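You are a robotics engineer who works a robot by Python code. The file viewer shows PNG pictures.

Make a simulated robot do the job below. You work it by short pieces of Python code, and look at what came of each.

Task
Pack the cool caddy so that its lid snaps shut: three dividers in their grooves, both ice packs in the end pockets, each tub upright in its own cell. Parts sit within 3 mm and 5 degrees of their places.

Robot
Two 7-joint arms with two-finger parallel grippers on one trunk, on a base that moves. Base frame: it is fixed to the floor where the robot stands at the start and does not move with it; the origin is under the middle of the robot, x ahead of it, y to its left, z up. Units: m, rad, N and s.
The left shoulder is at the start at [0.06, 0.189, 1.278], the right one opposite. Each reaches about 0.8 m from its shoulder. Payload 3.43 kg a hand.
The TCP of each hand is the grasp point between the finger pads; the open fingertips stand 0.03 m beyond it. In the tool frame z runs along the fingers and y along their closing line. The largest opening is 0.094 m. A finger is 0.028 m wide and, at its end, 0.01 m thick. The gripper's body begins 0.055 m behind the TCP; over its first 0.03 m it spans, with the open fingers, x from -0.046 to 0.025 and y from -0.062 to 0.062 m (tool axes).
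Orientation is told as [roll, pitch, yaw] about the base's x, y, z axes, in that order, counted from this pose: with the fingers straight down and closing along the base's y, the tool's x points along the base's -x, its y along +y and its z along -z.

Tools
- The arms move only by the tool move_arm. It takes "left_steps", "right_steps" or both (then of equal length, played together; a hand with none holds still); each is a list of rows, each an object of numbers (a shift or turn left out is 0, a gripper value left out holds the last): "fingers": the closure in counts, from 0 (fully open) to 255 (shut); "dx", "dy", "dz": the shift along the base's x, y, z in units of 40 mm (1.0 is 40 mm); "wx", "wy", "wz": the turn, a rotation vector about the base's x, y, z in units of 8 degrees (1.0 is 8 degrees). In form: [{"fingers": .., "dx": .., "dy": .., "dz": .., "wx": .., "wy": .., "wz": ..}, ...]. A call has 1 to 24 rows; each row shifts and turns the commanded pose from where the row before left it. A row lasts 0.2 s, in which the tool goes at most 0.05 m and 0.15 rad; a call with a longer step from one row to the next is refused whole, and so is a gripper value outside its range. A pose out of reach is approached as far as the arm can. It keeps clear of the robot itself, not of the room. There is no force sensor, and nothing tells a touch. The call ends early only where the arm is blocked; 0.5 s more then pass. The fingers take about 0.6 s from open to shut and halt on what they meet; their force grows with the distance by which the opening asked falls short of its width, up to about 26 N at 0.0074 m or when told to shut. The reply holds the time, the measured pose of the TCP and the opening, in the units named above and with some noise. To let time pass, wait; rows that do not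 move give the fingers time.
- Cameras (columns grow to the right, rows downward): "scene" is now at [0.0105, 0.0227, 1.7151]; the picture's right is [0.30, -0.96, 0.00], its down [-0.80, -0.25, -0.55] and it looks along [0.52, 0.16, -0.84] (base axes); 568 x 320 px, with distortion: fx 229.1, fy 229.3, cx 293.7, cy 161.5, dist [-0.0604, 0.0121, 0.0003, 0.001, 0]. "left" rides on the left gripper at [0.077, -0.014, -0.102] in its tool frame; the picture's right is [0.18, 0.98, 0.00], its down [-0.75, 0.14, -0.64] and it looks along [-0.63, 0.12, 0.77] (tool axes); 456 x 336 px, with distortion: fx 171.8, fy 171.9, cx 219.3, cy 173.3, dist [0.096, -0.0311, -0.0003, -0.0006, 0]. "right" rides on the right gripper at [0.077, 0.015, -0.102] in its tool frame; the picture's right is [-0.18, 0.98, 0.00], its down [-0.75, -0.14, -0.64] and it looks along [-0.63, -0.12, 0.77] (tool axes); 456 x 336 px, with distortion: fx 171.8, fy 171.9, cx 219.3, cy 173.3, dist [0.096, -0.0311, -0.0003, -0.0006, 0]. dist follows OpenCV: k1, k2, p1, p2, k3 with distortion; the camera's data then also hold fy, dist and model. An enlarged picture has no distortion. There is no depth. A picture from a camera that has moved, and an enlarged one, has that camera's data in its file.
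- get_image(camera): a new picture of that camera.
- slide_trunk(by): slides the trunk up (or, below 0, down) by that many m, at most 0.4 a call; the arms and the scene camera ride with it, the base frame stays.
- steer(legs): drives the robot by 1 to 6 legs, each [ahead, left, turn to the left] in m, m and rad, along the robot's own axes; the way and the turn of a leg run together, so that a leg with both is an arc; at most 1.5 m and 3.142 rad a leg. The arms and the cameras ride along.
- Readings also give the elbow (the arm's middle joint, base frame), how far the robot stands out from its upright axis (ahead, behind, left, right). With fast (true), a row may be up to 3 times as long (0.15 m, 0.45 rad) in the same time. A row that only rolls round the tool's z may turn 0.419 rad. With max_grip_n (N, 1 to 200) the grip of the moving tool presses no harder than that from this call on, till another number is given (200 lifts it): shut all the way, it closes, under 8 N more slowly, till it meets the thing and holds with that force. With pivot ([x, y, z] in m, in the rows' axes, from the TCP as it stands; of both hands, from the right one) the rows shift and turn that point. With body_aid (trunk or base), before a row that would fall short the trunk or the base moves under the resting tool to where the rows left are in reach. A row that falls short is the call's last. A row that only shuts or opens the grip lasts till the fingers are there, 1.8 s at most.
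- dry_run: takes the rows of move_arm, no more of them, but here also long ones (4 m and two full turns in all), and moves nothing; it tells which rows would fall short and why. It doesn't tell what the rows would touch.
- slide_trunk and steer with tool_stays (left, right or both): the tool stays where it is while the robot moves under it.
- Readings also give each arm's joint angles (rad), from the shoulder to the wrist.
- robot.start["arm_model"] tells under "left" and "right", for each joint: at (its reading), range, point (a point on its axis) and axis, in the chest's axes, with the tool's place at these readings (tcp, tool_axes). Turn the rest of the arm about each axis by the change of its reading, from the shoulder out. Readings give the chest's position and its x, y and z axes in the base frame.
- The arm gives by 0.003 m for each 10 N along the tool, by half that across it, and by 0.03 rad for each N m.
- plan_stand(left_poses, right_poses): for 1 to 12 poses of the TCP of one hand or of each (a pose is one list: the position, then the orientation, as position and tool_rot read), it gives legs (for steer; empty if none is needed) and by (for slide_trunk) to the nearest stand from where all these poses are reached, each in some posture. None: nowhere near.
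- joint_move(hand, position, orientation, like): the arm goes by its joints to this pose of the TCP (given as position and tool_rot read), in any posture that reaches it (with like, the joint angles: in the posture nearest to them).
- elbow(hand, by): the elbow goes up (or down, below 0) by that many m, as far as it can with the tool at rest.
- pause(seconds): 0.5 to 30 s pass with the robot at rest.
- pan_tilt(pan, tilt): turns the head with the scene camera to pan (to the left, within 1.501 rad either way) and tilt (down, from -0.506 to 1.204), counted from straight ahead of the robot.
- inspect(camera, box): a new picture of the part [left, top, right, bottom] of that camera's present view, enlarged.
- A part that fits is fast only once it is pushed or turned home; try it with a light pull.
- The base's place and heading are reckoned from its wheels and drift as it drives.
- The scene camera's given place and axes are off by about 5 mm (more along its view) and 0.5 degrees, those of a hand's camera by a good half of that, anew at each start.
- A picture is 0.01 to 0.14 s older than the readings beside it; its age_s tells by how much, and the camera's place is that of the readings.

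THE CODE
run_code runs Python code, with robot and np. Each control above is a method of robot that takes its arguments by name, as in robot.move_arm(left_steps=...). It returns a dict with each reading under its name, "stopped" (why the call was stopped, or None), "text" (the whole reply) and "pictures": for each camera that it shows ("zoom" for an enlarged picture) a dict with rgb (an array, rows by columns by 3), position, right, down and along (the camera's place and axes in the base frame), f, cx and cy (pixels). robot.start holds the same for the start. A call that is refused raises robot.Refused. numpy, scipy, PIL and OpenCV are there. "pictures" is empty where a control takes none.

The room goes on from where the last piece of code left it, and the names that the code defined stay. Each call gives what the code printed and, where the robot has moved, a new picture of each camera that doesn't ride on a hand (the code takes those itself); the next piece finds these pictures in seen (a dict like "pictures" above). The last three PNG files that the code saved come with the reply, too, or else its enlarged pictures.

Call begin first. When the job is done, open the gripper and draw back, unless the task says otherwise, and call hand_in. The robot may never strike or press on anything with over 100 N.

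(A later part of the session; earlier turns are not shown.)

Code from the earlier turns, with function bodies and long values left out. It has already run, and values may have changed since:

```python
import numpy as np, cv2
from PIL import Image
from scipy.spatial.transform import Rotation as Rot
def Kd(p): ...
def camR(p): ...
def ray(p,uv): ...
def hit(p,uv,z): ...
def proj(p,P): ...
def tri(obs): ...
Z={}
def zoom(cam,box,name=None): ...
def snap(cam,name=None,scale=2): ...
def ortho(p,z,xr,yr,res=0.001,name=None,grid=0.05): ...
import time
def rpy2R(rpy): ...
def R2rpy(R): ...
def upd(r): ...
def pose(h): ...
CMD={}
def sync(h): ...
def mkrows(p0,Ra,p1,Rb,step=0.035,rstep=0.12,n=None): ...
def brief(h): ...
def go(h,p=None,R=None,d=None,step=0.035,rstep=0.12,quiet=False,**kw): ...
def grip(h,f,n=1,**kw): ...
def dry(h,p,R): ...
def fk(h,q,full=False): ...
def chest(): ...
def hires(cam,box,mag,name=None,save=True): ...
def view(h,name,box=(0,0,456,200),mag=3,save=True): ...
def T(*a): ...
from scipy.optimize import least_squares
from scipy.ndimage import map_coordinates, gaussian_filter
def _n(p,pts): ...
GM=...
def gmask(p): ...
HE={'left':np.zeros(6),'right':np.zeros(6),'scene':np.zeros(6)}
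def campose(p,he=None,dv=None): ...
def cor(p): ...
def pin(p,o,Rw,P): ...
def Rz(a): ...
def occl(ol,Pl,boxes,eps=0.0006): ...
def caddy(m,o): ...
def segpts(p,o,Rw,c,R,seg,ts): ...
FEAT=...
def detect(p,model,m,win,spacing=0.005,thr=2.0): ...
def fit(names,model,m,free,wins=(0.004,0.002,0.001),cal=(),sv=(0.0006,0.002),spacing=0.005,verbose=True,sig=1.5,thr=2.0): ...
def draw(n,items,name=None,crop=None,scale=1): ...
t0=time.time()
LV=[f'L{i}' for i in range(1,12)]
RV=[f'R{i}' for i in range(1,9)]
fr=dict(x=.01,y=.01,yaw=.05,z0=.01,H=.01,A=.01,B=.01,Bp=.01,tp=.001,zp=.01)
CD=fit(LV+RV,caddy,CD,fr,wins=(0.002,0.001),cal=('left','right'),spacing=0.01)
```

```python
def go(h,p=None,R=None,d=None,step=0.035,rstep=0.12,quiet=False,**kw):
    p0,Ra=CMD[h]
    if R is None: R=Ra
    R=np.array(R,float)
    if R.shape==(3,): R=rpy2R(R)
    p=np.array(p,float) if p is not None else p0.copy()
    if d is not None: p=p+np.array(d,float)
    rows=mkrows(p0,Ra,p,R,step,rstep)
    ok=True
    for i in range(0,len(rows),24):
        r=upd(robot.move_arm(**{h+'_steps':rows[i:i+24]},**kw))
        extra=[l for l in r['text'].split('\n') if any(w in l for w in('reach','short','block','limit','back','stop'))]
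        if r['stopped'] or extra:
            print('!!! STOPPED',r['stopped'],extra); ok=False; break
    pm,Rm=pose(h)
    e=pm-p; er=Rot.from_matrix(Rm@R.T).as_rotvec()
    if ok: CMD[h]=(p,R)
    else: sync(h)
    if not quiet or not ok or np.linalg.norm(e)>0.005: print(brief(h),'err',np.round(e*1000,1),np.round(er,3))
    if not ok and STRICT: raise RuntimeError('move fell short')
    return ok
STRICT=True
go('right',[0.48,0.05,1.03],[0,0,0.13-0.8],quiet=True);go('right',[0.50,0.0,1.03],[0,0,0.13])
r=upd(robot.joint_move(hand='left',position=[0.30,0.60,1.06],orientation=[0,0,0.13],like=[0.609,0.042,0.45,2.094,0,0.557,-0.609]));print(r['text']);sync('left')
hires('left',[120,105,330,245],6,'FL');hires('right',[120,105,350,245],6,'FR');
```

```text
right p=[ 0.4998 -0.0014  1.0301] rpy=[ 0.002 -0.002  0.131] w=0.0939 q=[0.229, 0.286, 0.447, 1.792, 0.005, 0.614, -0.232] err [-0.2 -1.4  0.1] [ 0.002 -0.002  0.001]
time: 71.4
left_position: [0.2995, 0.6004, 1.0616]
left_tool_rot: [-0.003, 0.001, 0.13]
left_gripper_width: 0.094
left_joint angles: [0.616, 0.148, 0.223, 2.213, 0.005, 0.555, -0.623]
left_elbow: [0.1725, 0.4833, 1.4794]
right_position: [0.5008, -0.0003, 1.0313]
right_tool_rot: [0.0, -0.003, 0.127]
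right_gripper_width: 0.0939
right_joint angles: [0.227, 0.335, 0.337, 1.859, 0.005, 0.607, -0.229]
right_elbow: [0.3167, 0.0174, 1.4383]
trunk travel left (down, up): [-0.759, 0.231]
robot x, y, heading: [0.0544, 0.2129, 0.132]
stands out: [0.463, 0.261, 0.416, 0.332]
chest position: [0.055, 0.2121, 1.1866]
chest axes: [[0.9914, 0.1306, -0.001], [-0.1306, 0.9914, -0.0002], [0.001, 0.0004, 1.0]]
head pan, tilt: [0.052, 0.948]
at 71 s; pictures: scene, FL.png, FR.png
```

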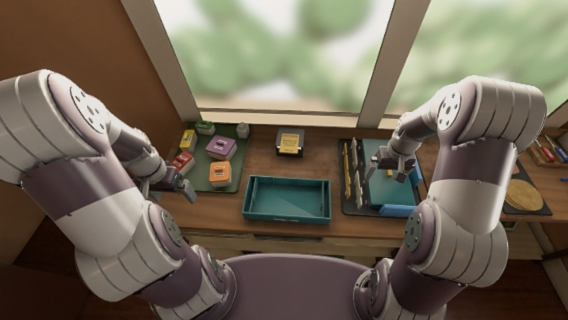

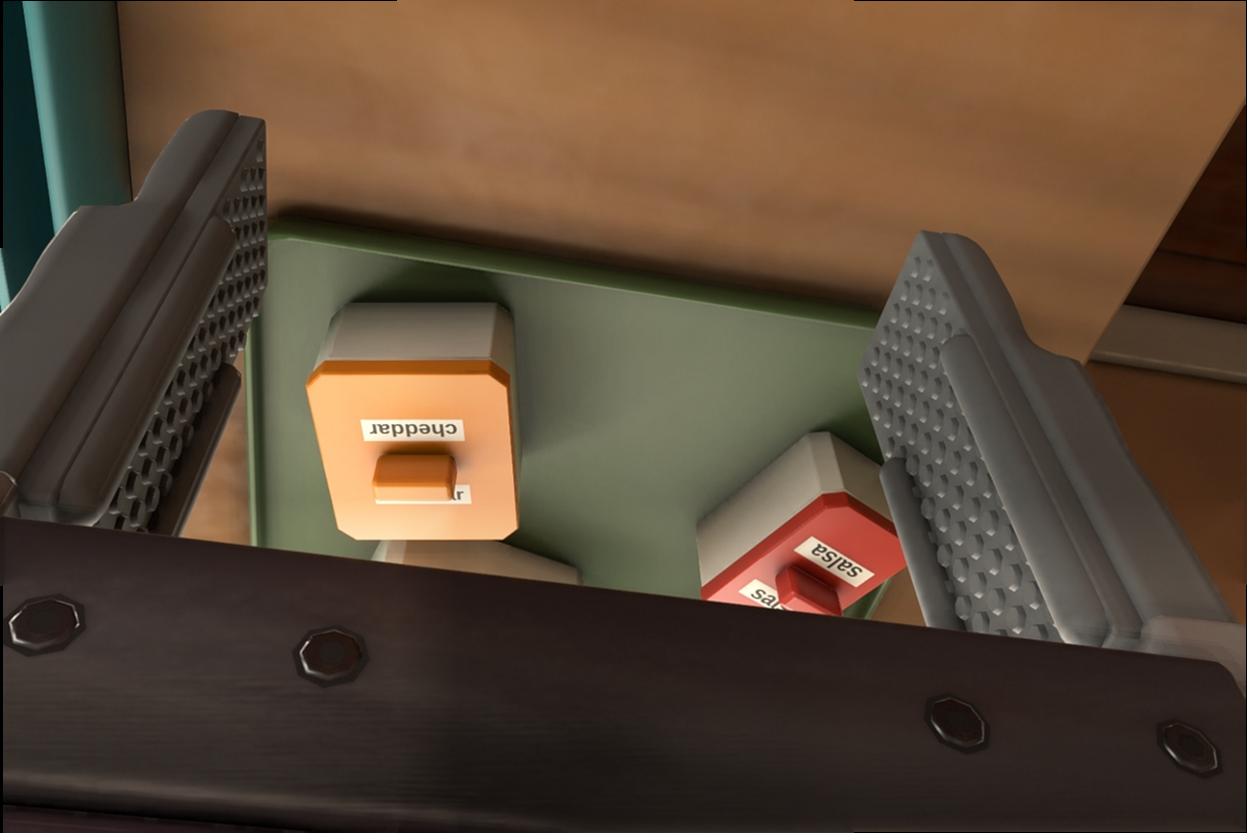

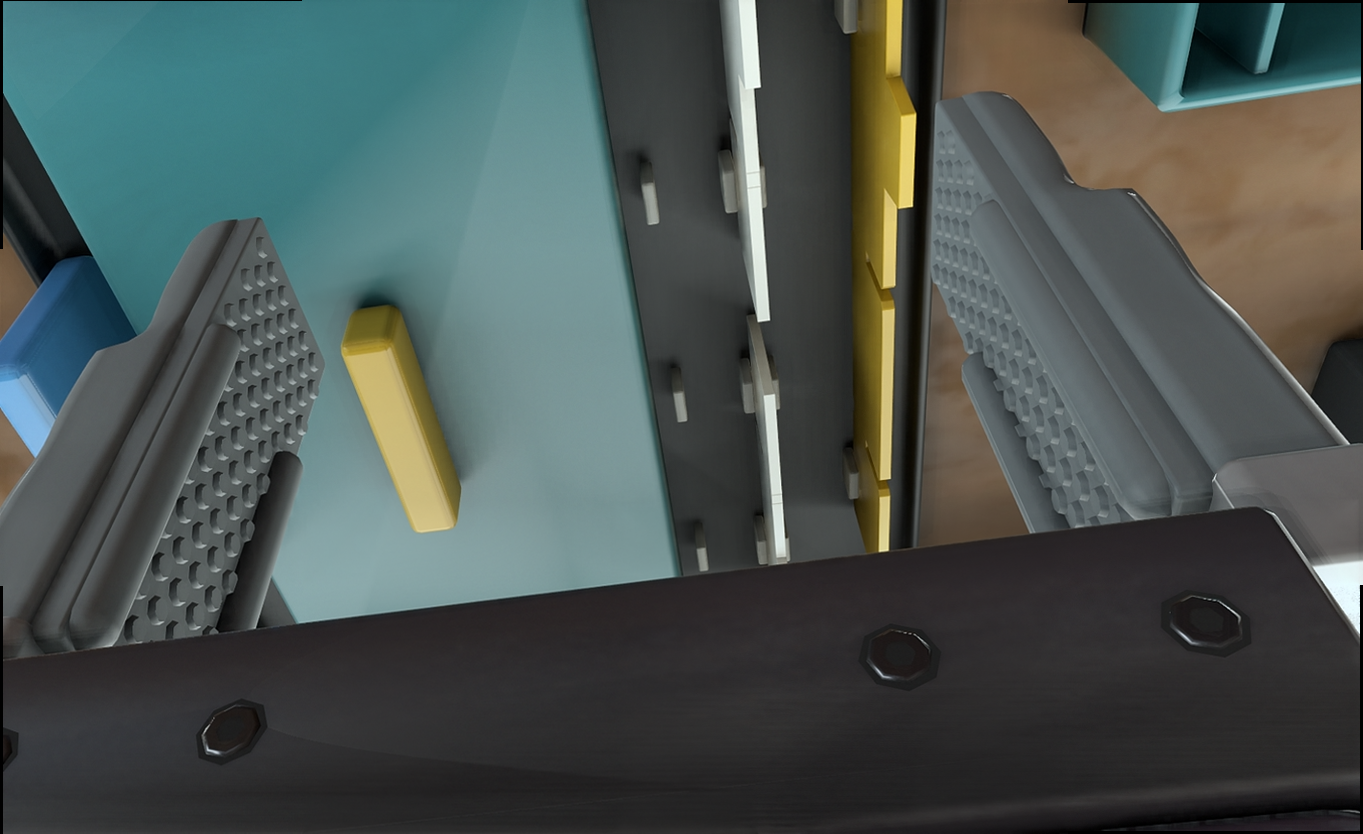

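```python
NOM={}
for h,V in(('left',LV),('right',RV)):
    ts=[];rs=[]
    for n in V:
        p=Z[n];P,R=p['tool'];U,_,Vt=np.linalg.svd(camR(p).T);ts.append(R.T@(p['position']-P));rs.append(R.T@U@Vt)
    NOM[h]=(np.mean(ts,0),Rot.from_matrix(rs).mean().as_matrix());print(h,NOM[h][0],np.std(ts,0),NOM[h][1].T.ravel())
def handeye(h):
    t,Rc=NOM[h];he=HE[h];return t+Rc@he[:3],Rc@Rot.from_rotvec(he[3:]).as_matrix()
def toolray(n,uv):
    p=Z[n];t,Rc=handeye(p['cam']);v=Rc@np.array([(uv[0]-p['cx'])/p['f'],(uv[1]-p['cy'])/p['f'],1]);return t,v
def toolhit(n,uv,val,ax=1):
    t,v=toolray(n,uv);return t+v*(val-t[ax])/v[ax]
for n,pts in(('FL',[(265,121),(921,232),(267,283),(860,374)]),('FR',[(261,218),(937,103),(325,365),(932,272)])):
    print(n,handeye(Z[n]['cam'])[0]);print([toolhit(n,uv,y) for uv,y in zip(pts,[-.047,.047,-.047,.047])])
print([toolhit('FL',uv,0.025,0) for uv in[(47,625),(331,656),(958,724),(1189,748),(20,518),(1210,660)]])
print([toolhit('FR',uv,0.025,0) for uv in[(231,732),(900,657),(1206,623),(5,659),(1250,507)]])
```

```text
left [ 0.077  -0.0144 -0.1013] [0.0009 0.0006 0.0007] [ 0.1833  0.9831  0.0002 -0.7542  0.1407 -0.6414 -0.6306  0.1174  0.7672]
right [ 0.0768  0.0149 -0.1017] [0.0007 0.0007 0.0011] [-0.1842  0.9829  0.0006 -0.7535 -0.1408 -0.6422 -0.6311 -0.1188  0.7665]
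FL [ 0.0819 -0.0152 -0.1063]
[array([ 0.015 , -0.047 ,  0.0265]), array([0.0146, 0.047 , 0.0265]), array([-0.0111, -0.047 ,  0.026 ]), array([-0.0116,  0.047 ,  0.0258])]
FR [ 0.0794  0.0132 -0.1033]
[array([ 0.0136, -0.047 ,  0.0289]), array([0.0163, 0.047 , 0.0237]), array([-0.0134, -0.047 ,  0.0286]), array([-0.0096,  0.047 ,  0.0235])]
[array([ 0.025 , -0.0388, -0.0653]), array([ 0.025 , -0.0214, -0.0653]), array([ 0.025 ,  0.0212, -0.0655]), array([ 0.025 ,  0.0387, -0.0654]), array([ 0.025 , -0.0438, -0.0569]), array([ 0.025 ,  0.0445, -0.0571])]
[array([ 0.025 , -0.0206, -0.0652]), array([ 0.025 ,  0.0222, -0.0651]), array([ 0.025 ,  0.0398, -0.0651]), array([ 0.025 , -0.0405, -0.0568]), array([ 0.025 ,  0.046 , -0.0568])]
at 71 s; pictures: none, as the robot has not moved
```

```python
My=np.diag([1,-1,1.]);Mx=np.diag([-1,1,1.])
tl=(NOM['left'][0]+My@NOM['right'][0])/2; tl[2]=-0.1016
Rl=Rot.from_matrix([NOM['left'][1],My@NOM['right'][1]@Mx]).mean().as_matrix()
NOM={'left':(tl,Rl),'right':(My@tl,My@Rl@Mx)}
def fingres(he,m):
    out=[]
    xt,yt,zt=m['fx'],m['fy'],m['fz']
    obs={'FL':[((265,121),(xt,-yt,zt)),((921,232),(xt,yt,zt)),((267,283),(-xt,-yt,zt)),((860,374),(-xt,yt,zt)),((47,625),(m['sx'],-m['s2'],m['sz'])),((331,656),(m['sx'],-m['s1'],m['sz'])),((958,724),(m['sx'],m['s1'],m['sz'])),((1189,748),(m['sx'],m['s2'],m['sz']))],
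         'FR':[((261,218),(xt,-yt,zt)),((937,103),(xt,yt,zt)),((325,365),(-xt,-yt,zt)),((932,272),(-xt,yt,zt)),((231,732),(m['sx'],-m['s1'],m['sz'])),((900,657),(m['sx'],m['s1'],m['sz'])),((1206,623),(m['sx'],m['s2'],m['sz']))]}
    for n,o in obs.items():
        p=Z[n];t,Rc=NOM[p['cam']];e=he[p['cam']];t=t+Rc@e[:3];Rc=Rc@Rot.from_rotvec(e[3:]).as_matrix()
        uv,_=pin(p,t,Rc,np.array([a[1] for a in o])); out.append((uv-np.array([a[0] for a in o])).ravel()/2.0)
    out.append([(zt-0.03)/0.0007,(yt-0.0473)/0.0005])
    return np.concatenate(out)
import inspect as _i
def fit(names,model,m,free,wins=(0.004,0.002,0.001),cal=(),sv=(0.0006,0.002),spacing=0.005,verbose=True,sig=1.5,thr=2.0,extra=None):
    m=dict(m);m0=dict(m);V=[Z[n] for n in names];fk_=list(free)
    for win in wins:
        D=[detect(p,model,m,win,spacing,thr) for p in V]
        x0=np.concatenate([[m[k] for k in fk_]]+[HE[h] for h in cal]+([p.get('dv',np.zeros(6)) for p in V] if sv else []))
        nf=len(fk_);nc=6*len(cal);cache={}
        def res(x,raw=False):
            mm=dict(m);mm.update(zip(fk_,x[:nf]));he=dict(HE);he.update({h:x[nf+6*i:nf+6*i+6] for i,h in enumerate(cal)});rs=[];pr=[]
            for j,(p,d) in enumerate(zip(V,D)):
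                dv=x[nf+nc+6*j:nf+nc+6*j+6] if sv else None
                key=(j,x[:nf].tobytes(),he[p.get('cam','scene')].tobytes(),dv.tobytes() if sv else 0)
                if key not in cache:
                    o,Rw=campose(p,he[p.get('cam','scene')],dv); c,R,segs,_=model(mm,o); rv=[np.zeros(0)]
                    for si,ts,q in d:
                        uv,nn,_,_=segpts(p,o,Rw,c,R,segs[si],ts); rv.append(((q-uv)*nn).sum(1))
                    cache[key]=np.concatenate(rv)
                rs.append(cache[key])
                if sv: pr.append(dv/np.repeat(sv,3))
            if raw: return rs
            e=np.concatenate(rs); e=np.sign(e)*np.sqrt(np.log1p((e/0.8)**2))*0.8/sig
            pr+= [he[h]/np.repeat([0.004,0.008],3) for h in cal]+[np.array([(mm[k]-m0[k])/free[k] for k in fk_])]
            if extra: pr.append(extra(he,mm))
            return np.concatenate([e]+pr)
        sol=least_squares(res,x0,x_scale=0.001,max_nfev=15)
        x=sol.x; m.update(zip(fk_,map(float,x[:nf])))
        for i,h in enumerate(cal): HE[h]=x[nf+6*i:nf+6*i+6]
        if sv:
            for j,p in enumerate(V): p['dv']=x[nf+nc+6*j:nf+nc+6*j+6]
    rs=res(x,True); sd=np.sqrt(np.diag(np.linalg.pinv(sol.jac.T@sol.jac)))
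    if verbose:
        print(', '.join(f'{k}={m[k]:.4f}±{sd[i]:.4f}' for i,k in enumerate(fk_)))
        for i,h in enumerate(cal): print(h,HE[h],sd[nf+6*i:nf+6*i+6])
        for n,p,r_ in zip(names,V,rs): print(' ',n,len(r_),'med',np.round(np.median(np.abs(r_)),2) if len(r_) else None,np.round(p.get('dv',np.zeros(6))*1000,1))
    return m
CD.update(fx=0.013,fy=0.047,fz=0.03,sx=0.025,s1=0.0213,s2=0.0388,sz=-0.064)
fr2=dict(fr,fx=.003,fy=.003,fz=.003,sx=.003,s1=.003,s2=.003,sz=.005)
t0=time.time();CD=fit(LV+RV,caddy,CD,fr2,wins=(0.001,0.001),cal=('left','right'),spacing=0.01,extra=fingres);print(time.time()-t0,np.round(fingres(HE,CD),1))
```

```text
x=0.4544±0.0002, y=0.3041±0.0002, yaw=0.1088±0.0014, z0=0.7972±0.0009, H=0.0586±0.0007, A=0.0814±0.0002, B=0.1606±0.0004, Bp=0.1305±0.0003, tp=0.0038±0.0001, zp=0.0547±0.0007, fx=0.0135±0.0001, fy=0.0478±0.0002, fz=0.0299±0.0006, sx=0.0241±0.0006, s1=0.0217±0.0002, s2=0.0394±0.0004, sz=-0.0638±0.0008
left [ 0.0002 -0.0015 -0.0062  0.0024  0.0027  0.0038] [0.0002 0.0005 0.0007 0.0012 0.0013 0.0012]
right [-0.0026 -0.0008 -0.0019 -0.0013  0.0055 -0.0005] [0.0002 0.0005 0.0007 0.0014 0.0013 0.0013]
  L1 99 med 0.22 [-0.2 -0.   1.2  0.   0.3  1.1]
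  L2 108 med 0.01 [ 0.1  0.4 -0.1  1.1  0.3  0.9]
  L3 74 med 0.24 [ 0.4 -0.2  0.3 -1.8 -1.3  2.2]
  L4 86 med 0.01 [ 0.1 -0.2 -0.2 -0.4 -0.9 -0.4]
  L5 60 med 0.24 [ 0.1 -0.4 -0.2 -0.9  0.1  0.4]
  L6 94 med 0.26 [ 0.5 -0.5  0.3 -0.8 -1.8 -4.7]
  L7 78 med 0.02 [ 0.1 -0.4  0.2 -1.1 -0.2  0. ]
  L8 57 med 0.24 [ 0.3 -0.7 -0.2 -2.1 -0.5 -0.9]
  L9 77 med 0.25 [ 0.  -0.2 -0.5 -0.5  0.2  1.5]
  L10 108 med 0.25 [-0.4  0.4  0.5  0.3  1.9 -3.4]
  L11 109 med 0.24 [-0.7  0.1  0.  -0.5  1.6  2.4]
  R1 92 med 0.05 [ 0.   0.1 -0.   0.6 -0.  -0.1]
  R2 104 med 0.02 [-0.1 -0.3  0.5 -1.1  0.  -0.4]
  R3 98 med 0.21 [-0.6  0.6  0.1  0.2  0.3  1. ]
  R4 63 med 0.25 [-0.3  0.1 -0.9 -0.3  1.4 -2.7]
  R5 96 med 0.02 [-0.2  0.5  0.   1.1  0.4 -0.7]
  R6 79 med 0.24 [-0.1  0.4  0.   0.1  0.2  4. ]
  R7 68 med 0.05 [ 0.7  0.  -0.2 -0.4 -1.8  0.2]
  R8 76 med 0.24 [ 0.2  0.2 -0.8  1.1 -1.4  1.5]
15.183262825012207 [-0.1  0.3 -0.2 -0.5  0.3  0.8 -1.  -0.9 -0.1  0.3  0.4  0.  -0.1 -0.5  0.  -0.1 -0.8  0.2 -0.   0.2 -0.6 -0.2 -0.2  0.2 -0.1 -0.2  0.4  0.2 -0.1
  0.2 -0.2  1.1]
at 71 s; pictures: none, as the robot has not moved
```

```python
def planeview(n,o_,u,v,ur,vr,res=0.0003,grid=0.01,lab=True):
    p=Z[n];o,Rw=campose(p);us=np.arange(ur[0],ur[1],res);vs=np.arange(vr[1],vr[0],-res)
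    U,V=np.meshgrid(us,vs);P=np.array(o_)+U[...,None]*np.array(u)+V[...,None]*np.array(v)
    uv,dep=pin(p,o,Rw,P);uv[dep<0.01]=-9
    im=cv2.remap(np.ascontiguousarray(p['rgb']),uv[...,0].astype(np.float32),uv[...,1].astype(np.float32),cv2.INTER_CUBIC)
    if grid:
        ov=im.copy();k=max(1,int(np.ceil(35*res/grid)))
        for g in np.arange(np.ceil(ur[0]/grid),ur[1]/grid):
            j=int(round((g*grid-ur[0])/res));cv2.line(ov,(j,0),(j,im.shape[0]),(255,255,255),1)
        for g in np.arange(np.ceil(vr[0]/grid),vr[1]/grid):
            i=int(round((vr[1]-g*grid)/res));cv2.line(ov,(0,i),(im.shape[1],i),(255,255,255),1)
        im=cv2.addWeighted(im,0.8,ov,0.2,0)
        for g in np.arange(np.ceil(ur[0]/grid),ur[1]/grid):
            if g%k==0: cv2.putText(im,f'{g*grid*1000:.0f}',(int((g*grid-ur[0])/res)+2,11),0,0.38,(255,60,60),1)
        for g in np.arange(np.ceil(vr[0]/grid),vr[1]/grid):
            cv2.putText(im,f'{g*grid*1000:.0f}',(1,int((vr[1]-g*grid)/res)-2),0,0.38,(255,60,60),1)
    if lab: cv2.putText(im,n,(im.shape[1]-45,im.shape[0]-5),0,0.5,(255,255,0),1)
    return im
def stack(ims,name,ax=0):
    if ax==0:
        w=max(i.shape[1] for i in ims);im=np.vstack([np.pad(i,((0,4),(0,w-i.shape[1]),(0,0))) for i in ims])
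    else:
        h=max(i.shape[0] for i in ims);im=np.hstack([np.pad(i,((0,h-i.shape[0]),(0,4),(0,0))) for i in ims])
    if name: Image.fromarray(im).save(name+'.png')
    return im
def cframe(m=None):
    m=m or CD; R=Rz(m['yaw']);return np.array([m['x'],m['y'],m['z0']]),R[:,0],R[:,1],R[:,2]
def cw(a,b,z,m=None):
    c,ea,eb,ez=cframe(m);return c+a*ea+b*eb+z*ez
c,ea,eb,ez=cframe()
stack([planeview('L11',cw(0.074,0,0),eb,ez,(-0.165,0.165),(-0.005,0.065),0.00025),planeview('R1',cw(0.074,0,0),eb,ez,(-0.165,0.165),(-0.005,0.065),0.00025),planeview('L4',cw(-0.074,0,0),eb,ez,(-0.165,0.165),(-0.005,0.065),0.00025)],'w1')
stack([stack([planeview('L5',cw(0,-0.127,0),ea,ez,(-0.085,0.085),(-0.005,0.065),0.00025),planeview('R7',cw(0,-0.127,0),ea,ez,(-0.085,0.085),(-0.005,0.065),0.00025)],None,1),
 stack([planeview('L8',cw(0,0.127,0),ea,ez,(-0.085,0.085),(-0.005,0.065),0.00025),planeview('R4',cw(0,0.127,0),ea,ez,(-0.085,0.085),(-0.005,0.065),0.00025)],None,1),
 planeview('L5z',cw(0,0,0.05),eb,ea,(-0.08,0.02),(-0.09,-0.06),0.0001)],'w2');
```

```text
at 71 s; pictures: w1.png, w2.png
```

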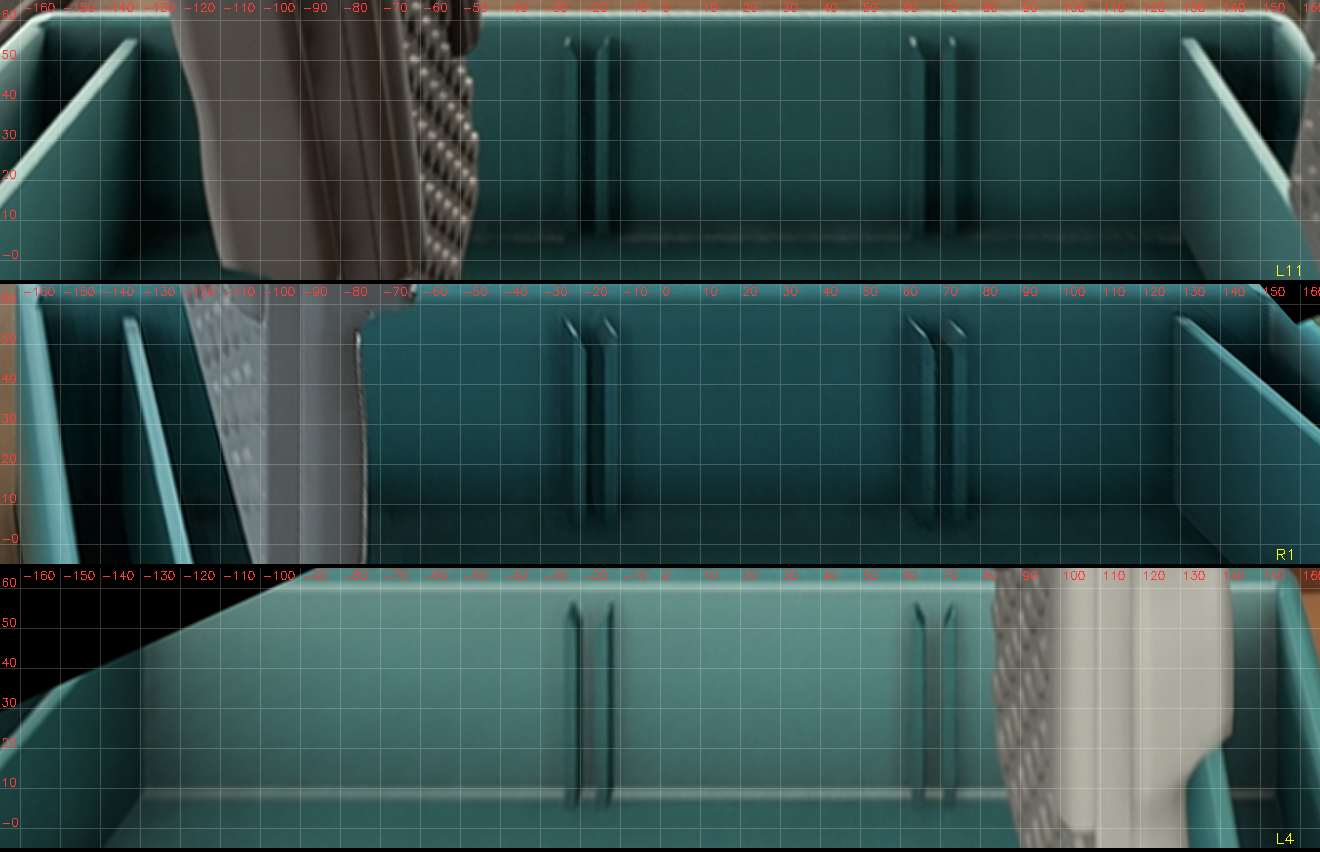

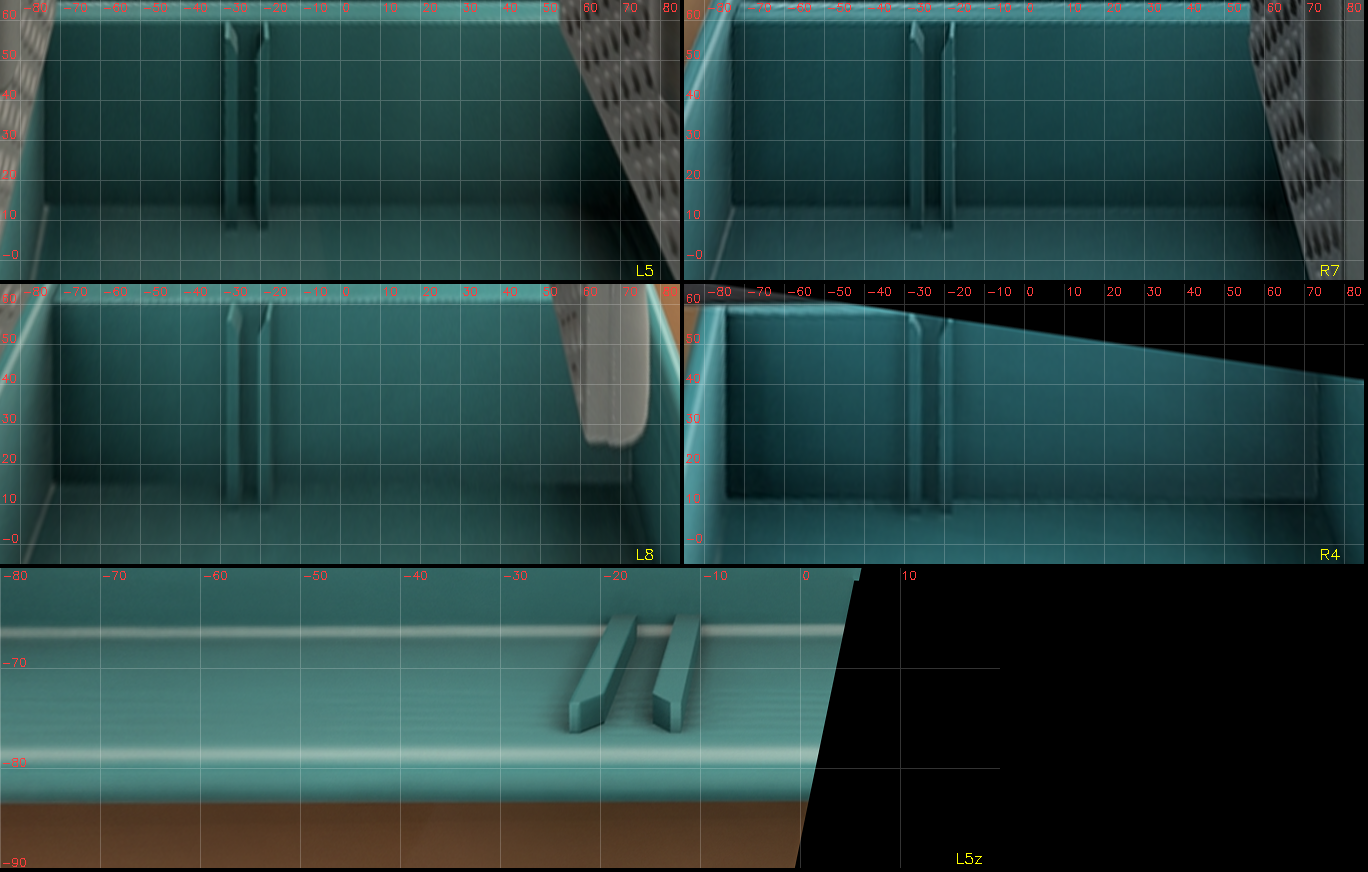

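```python
CD.update(w=0.006,ga=-0.0229,gb1=-0.018,gb2=0.0684,zf=0.006)
view('right','D0',save=False)
go('right',[0.57,0.17,1.0],[0,0,0.13-1.57]); view('right','D1')
go('right',[0.57,0.02,1.0],[0,0,0.13],quiet=True); view('right','D2',save=False)
go('right',[0.57,-0.04,1.0],[0,0,0.13+1.57]); view('right','D3')
go('right',[0.52,-0.12,1.02],[0,0,0.13]); view('right','D4')
```

```text
right p=[0.57   0.1675 0.9984] rpy=[-0.002 -0.004 -1.444] w=0.0939 q=[-0.171, 0.651, 0.262, 1.485, -0.003, 0.742, 1.749] err [ 0.  -2.5 -1.6] [-0.004  0.001 -0.004]
right p=[ 0.5713 -0.0423  1.0001] rpy=[0.005 0.001 1.699] w=0.0939 q=[0.304, 0.597, 0.311, 1.525, -0.002, 0.714, -1.871] err [ 1.3 -2.3  0.1] [-0.002  0.005 -0.001]
right p=[ 0.5214 -0.1228  1.0202] rpy=[0.001 0.002 0.125] w=0.0939 q=[0.52, 0.476, 0.342, 1.63, 0.002, 0.693, -0.518] err [ 1.4 -2.8  0.2] [ 0.001  0.002 -0.005]
at 85 s; pictures: scene, D1.png, D3.png, D4.png
```

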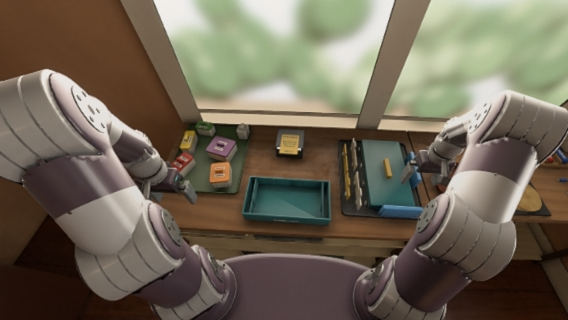

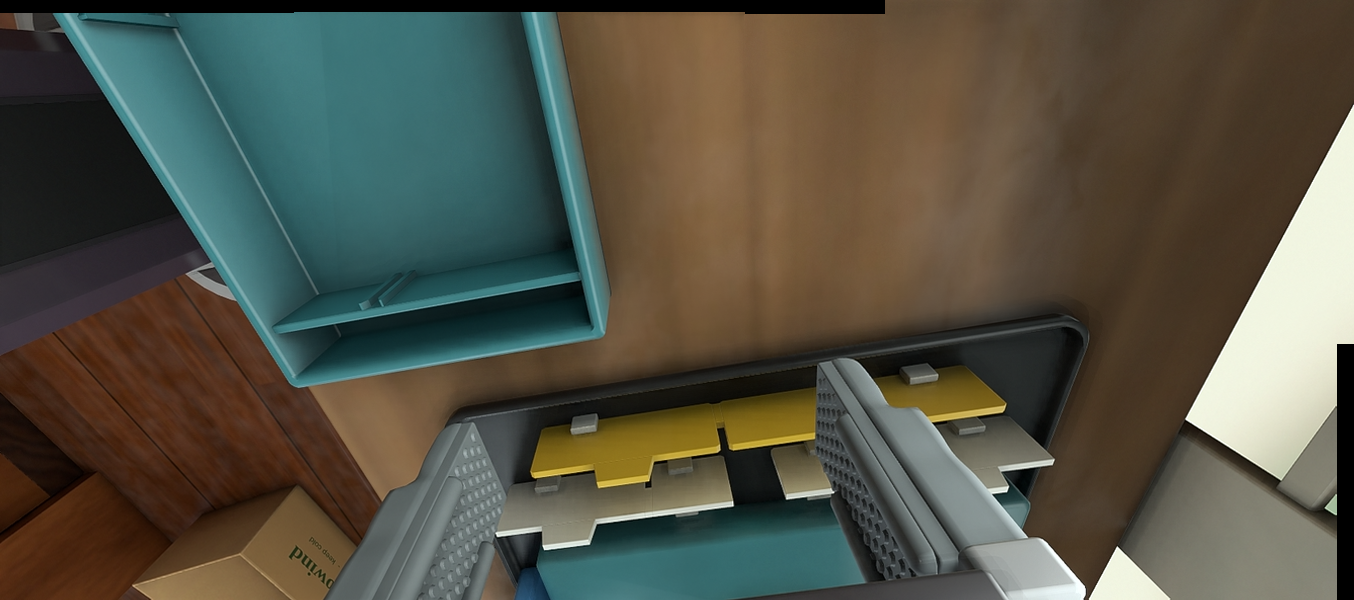

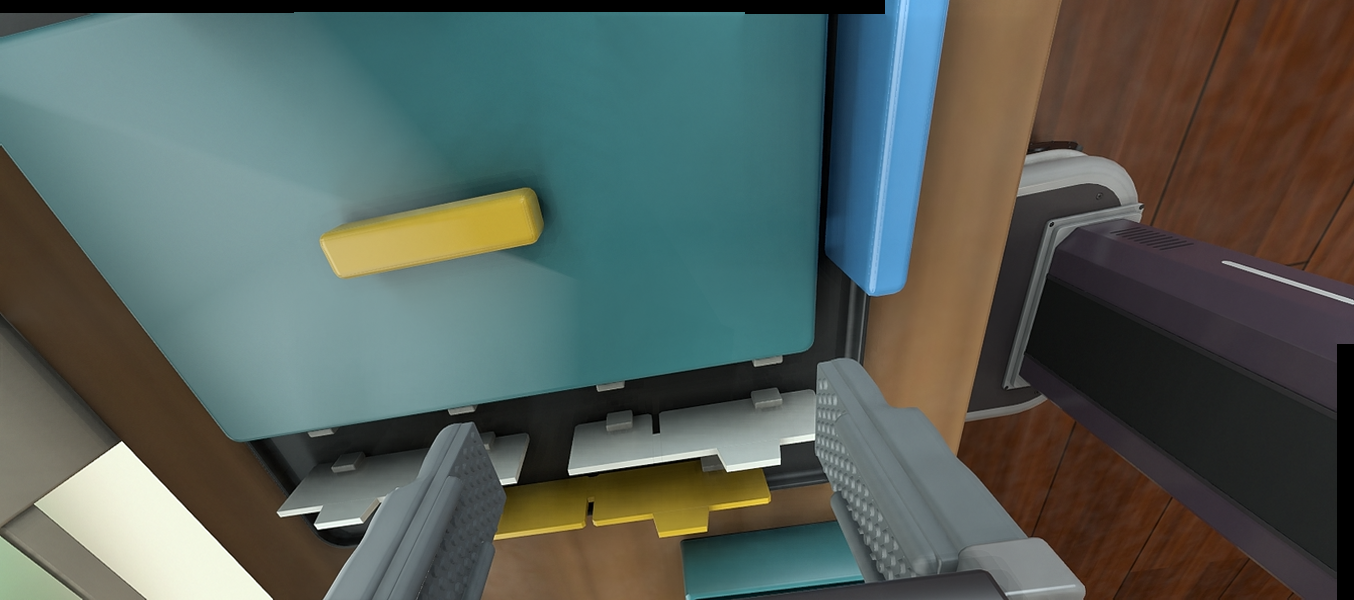

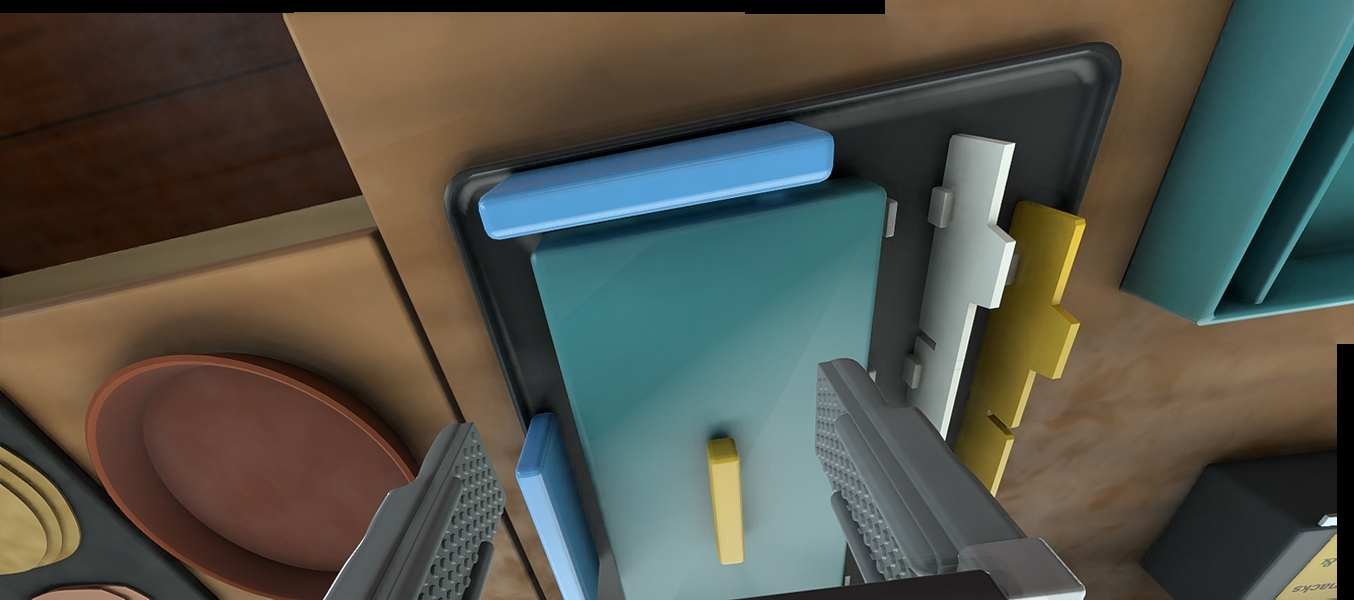

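```python
def T(*a): 
    X,e=tri([(cor(Z[a[i]]),a[i+1]) for i in range(0,len(a),2)]); return X,e
print('Y near top',T('D1',(532,476),'D3',(771,501),'D4',(1082,220)))
print('Y far top',T('D1',(1005,410),'R7',(1233,564)))
print('Y tab near',T('D1',(598,485),'D3',(706,532),'D4',(1077,323)))
print('Y tab far',T('D1',(646,480),'D3',(659,536),'D4',(1057,377)))
print('W1 tab near',T('D1',(544,547),'D3',(779,463),'D4',(1012,241)))
print('W1 far top',T('D1',(734,506),'D3',(569,472)))
print('W1 near top',T('D1',(497,535),'D4',(1011,143)))
print('W2 far top',T('D1',(1053,464),'D3',(278,516)))
print('handle',T('D3',(535,241),'D4',(712,457)),T('D3',(341,277),'D4',(742,562)))
print('lid corner',T('D3',(812,349),'D4',(883,190)))
print('ice1',T('D3',(890,293),'D4',(831,167)))
```

```text
Y near top (array([0.5016, 0.0741, 0.8543]), [0.0003, 0.0008, 0.0006])
Y far top (array([0.7575, 0.1015, 0.8532]), [0.0007, 0.0007])
Y tab near (array([0.5415, 0.0792, 0.8729]), [0.0006, 0.0013, 0.0009])
Y tab far (array([0.5682, 0.081 , 0.8731]), [0.0013, 0.0016, 0.0004])
W1 tab near (array([0.5043, 0.0349, 0.8719]), [0.0006, 0.0013, 0.0008])
W1 far top (array([0.6184, 0.0455, 0.8552]), [0.0003, 0.0003])
W1 near top (array([0.4705, 0.0304, 0.8547]), [0.0004, 0.0004])
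W2 far top (array([0.7962, 0.0659, 0.8557]), [0.0005, 0.0005])
handle (array([ 0.6123, -0.0825,  0.866 ]), [0.0075, 0.0075]) (array([ 0.6981, -0.0663,  0.8641]), [0.0006, 0.0006])
lid corner (array([ 0.4868, -0.0116,  0.8383]), [0.0004, 0.0004])
ice1 (array([ 0.4713, -0.0498,  0.8784]), [0.0003, 0.0003])
at 85 s; pictures: none, as the robot has not moved
```

```python
e1=np.array([np.cos(.107),np.sin(.107),0]);ez=np.array([0,0,1.]);e2=np.cross(ez,e1)
oY=np.array([0.5016,0.0741,0.80]);oW=np.array([0.4705,0.0304,0.80])
stack([planeview(n,oY+s_*0.002*e2,e1,ez,(-0.02,0.28),(-0.005,0.085),0.00025) for n,s_ in(('L4',1),('R8',1),('D1',1))],'w1')
stack([planeview(n,oW+s_*0.002*e2,e1,ez,(-0.01,0.34),(-0.005,0.085),0.00027) for n,s_ in(('D3',-1),('D4',-1),('D1',1))],'w2');
```

```text
at 85 s; pictures: w1.png, w2.png
```

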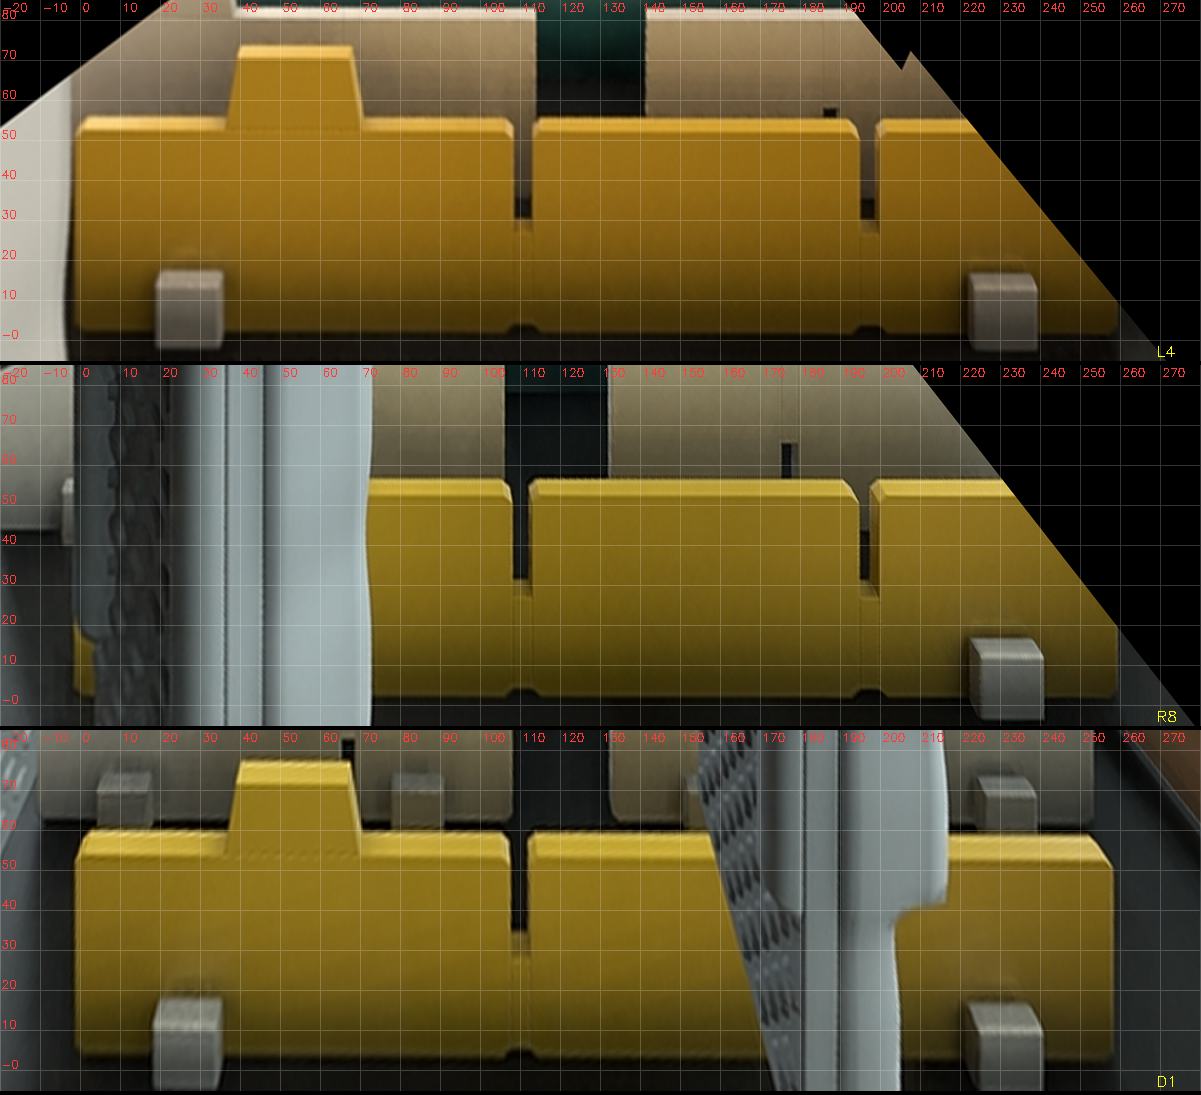

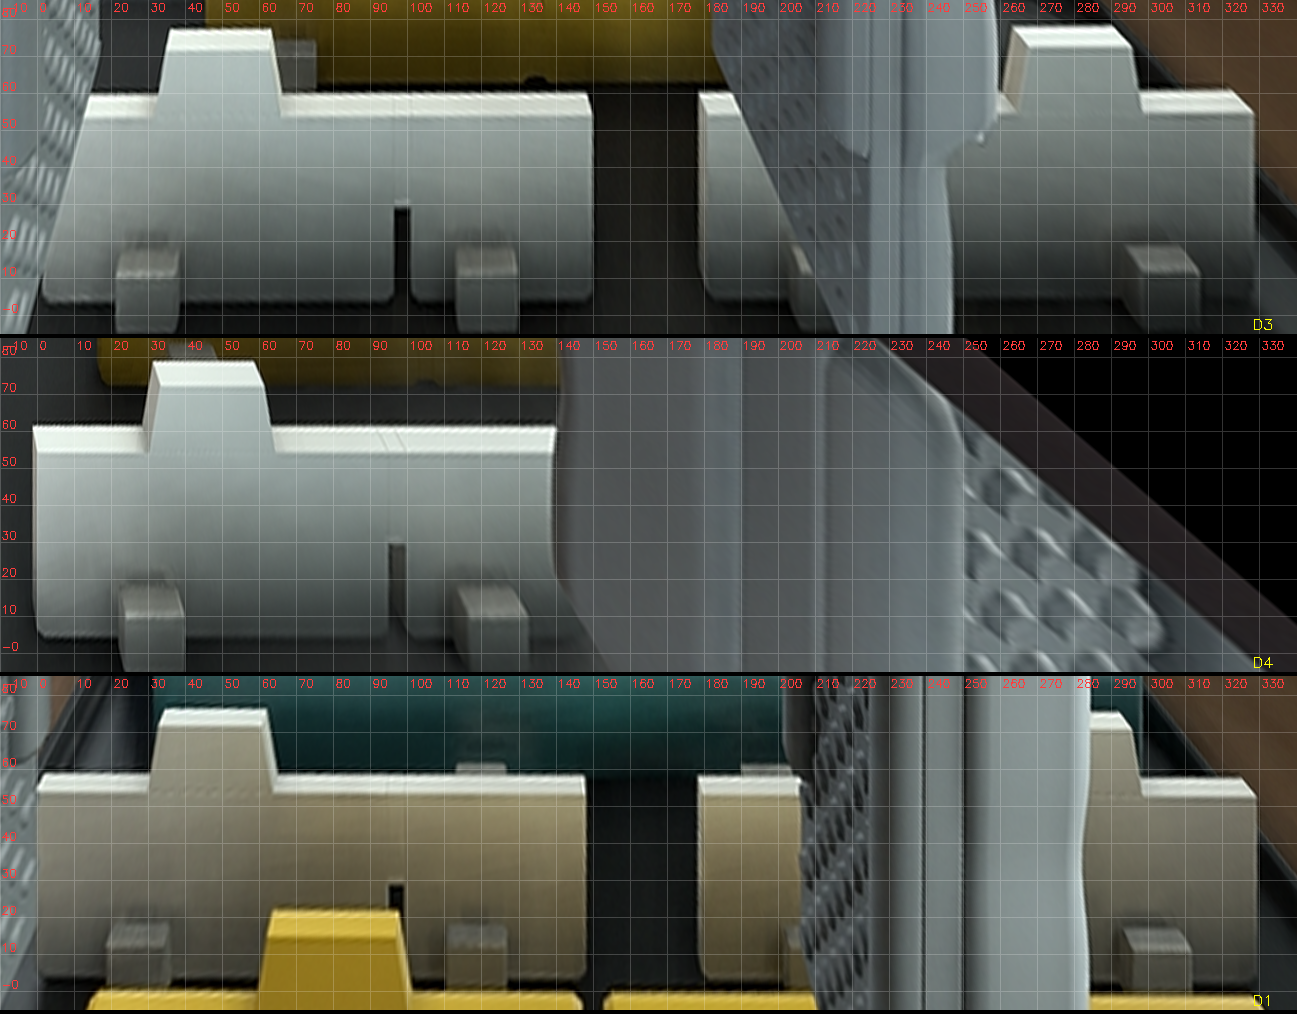

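```python
eu=np.array([np.cos(.13),np.sin(.13),0]);ev=np.cross(ez,eu)
for n,uv in(('L2',(180,14)),('L2',(1350,282)),('R1',(5,178)),('R1',(630,16)),('L3',(378,20)),('L3',(364,420))):
    P=hit(cor(Z[n]),uv,0.797);print(n,P,P@eu,P@ev)
print('base u,v',np.array([.0544,.2129,0])@eu,np.array([.0544,.2129,0])@ev)
for a in [('l0',(582/2,240/2),'L11',(1314,192)),('l0',(555/2,206/2),'L11',(1188,93))]:
    Z['l0']['cam']='left';X,e=T(*a);print(X,e,X@eu,X@ev)
go('left',[0.27,0.55,1.0],[0,0,0.13]); view('left','B1',mag=2)
go('left',[0.22,0.70,0.95],[0,0,0.13-1.3]); view('left','B2',mag=2)
```

```text
L2 [0.3614 0.0962 0.797 ] 0.37081093712778807 0.04854074518371313
L2 [0.2781 0.7041 0.797 ] 0.3669918383047263 0.6621153357065309
R1 [ 0.405  -0.2424  0.797 ] 0.37012998796840774 -0.2928880616232036
R1 [0.3592 0.0961 0.797 ] 0.3686301812438836 0.04874750153364464
L3 [0.3128 0.4593 0.797 ] 0.36972794779932144 0.41483104100819956
L3 [0.3388 0.257  0.797 ] 0.36922845749088906 0.2109146796139079
base u,v 0.0815400759818175 0.204051429813367
[0.2921 0.8053 0.5916] [0.0017, 0.0017] 0.39406279723187854 0.7606801182197173
[0.2922 0.8042 0.4132] [0.0008, 0.0008] 0.3939550416804807 0.7595825570845414
left p=[0.2692 0.5504 0.997 ] rpy=[-0.001  0.001  0.13 ] w=0.094 q=[0.545, 0.159, 0.394, 2.374, 0.01, 0.215, -0.555] err [-0.8  0.4 -3. ] [-0.001  0.001  0.   ]
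left p=[0.2202 0.7    0.9496] rpy=[ 0.002  0.    -1.171] w=0.094 q=[1.021, 0.475, 0.375, 2.023, 0.007, 0.267, -2.33] err [ 0.2  0.  -0.4] [ 0.001 -0.002 -0.001]
at 90 s; pictures: scene, B1.png, B2.png
```

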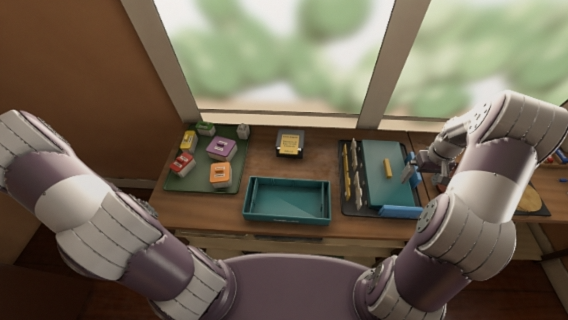

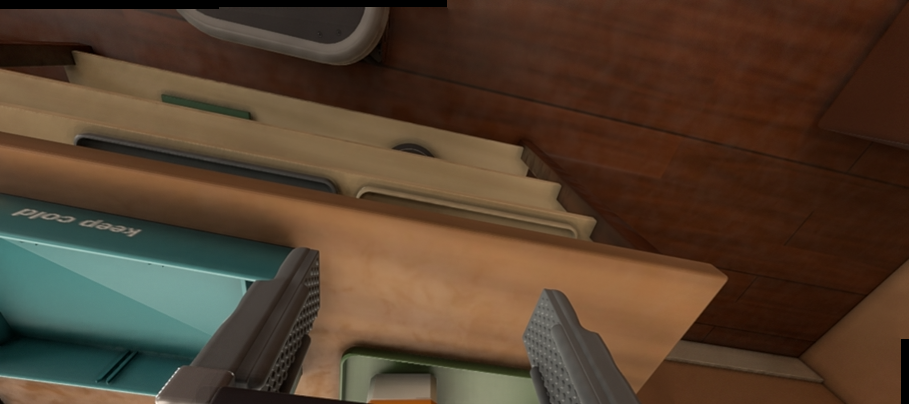

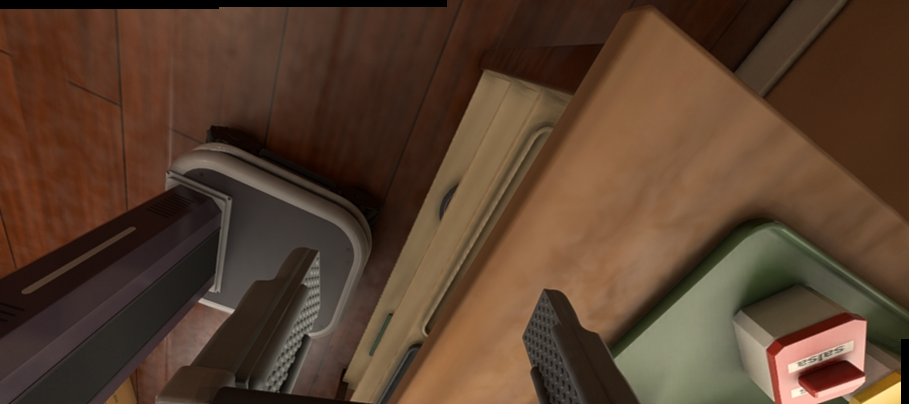

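```python
for z in(0.15,0.2,0.25,0.3):
    print(z,[round(hit(cor(Z[n]),uv,z)@eu,3) for n,uv in(('B1',(335,66)),('B1',(235,40)),('B2',(371,245)),('B2',(340,325)),('L2',(680,109)),('B1',(378,64)),('B2',(377,215)))], [round(hit(cor(Z[n]),uv,z)@ev,3) for n,uv in(('B2',(280,160)),('B2',(270,150)),('B1',(388,20)))])
X,e=T('B1',(522,146),'B2',(484,70));print(X,e,X@eu,X@ev)
```

```text
0.15 [np.float64(0.313), np.float64(0.309), np.float64(0.308), np.float64(0.311), np.float64(0.311), np.float64(0.294), np.float64(0.294)] [np.float64(0.42), np.float64(0.431), np.float64(0.406)]
0.2 [np.float64(0.31), np.float64(0.306), np.float64(0.306), np.float64(0.309), np.float64(0.315), np.float64(0.292), np.float64(0.293)] [np.float64(0.438), np.float64(0.448), np.float64(0.411)]
0.25 [np.float64(0.307), np.float64(0.303), np.float64(0.304), np.float64(0.306), np.float64(0.319), np.float64(0.29), np.float64(0.292)] [np.float64(0.455), np.float64(0.465), np.float64(0.416)]
0.3 [np.float64(0.305), np.float64(0.301), np.float64(0.302), np.float64(0.304), np.float64(0.323), np.float64(0.288), np.float64(0.291)] [np.float64(0.473), np.float64(0.482), np.float64(0.42)]
[0.2939 0.8119 0.0503] [0.0011, 0.0011] 0.39669190862242026 0.7669494515072346
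at 90 s; pictures: none, as the robot has not moved
```

```python
go('left',[0.20,0.66,1.03],[0,0,0.13],quiet=True)
go('right',[0.46,0.08,1.0],[0,0,0.13],quiet=True)
r=upd(robot.slide_trunk(by=0.07))
r=upd(robot.steer(legs=[[0,-0.05,0],[0.058,0,0]]));print(r['text']);sync('left');sync('right')
go('right',[0.46,0.28,1.0],[0,0.05,0.13]); view('right','S1',save=False)
CD0=dict(CD)
CD=fit(['S1'],caddy,CD,dict(x=.01,y=.01,yaw=.03),wins=(0.008,0.003,0.001))
draw('S1',[(caddy,CD)]);
```

```text
time: 97.5
left_position: [0.266, 0.6178, 1.0995]
left_tool_rot: [0.005, 0.003, 0.127]
left_gripper_width: 0.094
left_joint angles: [1.026, 0.169, 0.314, 2.234, -0.005, 0.421, -1.025]
left_elbow: [0.2068, 0.4851, 1.5388]
right_position: [0.5253, 0.0361, 1.0713]
right_tool_rot: [0.001, 0.002, 0.129]
right_gripper_width: 0.0939
right_joint angles: [-0.009, 0.286, 0.433, 1.974, 0.003, 0.449, 0.007]
right_elbow: [0.3762, 0.0133, 1.5034]
trunk travel left (down, up): [-0.829, 0.161]
robot x, y, heading: [0.1206, 0.1691, 0.136]
stands out: [0.432, 0.261, 0.487, 0.266]
chest position: [0.1216, 0.1705, 1.2554]
chest axes: [[0.9914, 0.1306, -0.0019], [-0.1306, 0.9914, -0.0003], [0.0018, 0.0006, 1.0]]
head pan, tilt: [0.052, 0.948]
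right p=[0.4584 0.2798 1.0014] rpy=[-0.001  0.045  0.127] w=0.0939 q=[-0.698, 0.614, 0.424, 1.667, 0.063, 0.469, 0.646] err [-1.6 -0.2  1.4] [-0.    -0.005 -0.003]
x=0.4539±0.0007, y=0.3033±0.0008, yaw=0.1087±0.0021
  S1 245 med 0.01 [ 0.   0.  -0.2 -0.7 -0.8  0. ]
at 100 s; pictures: scene, S1_fit.png
```

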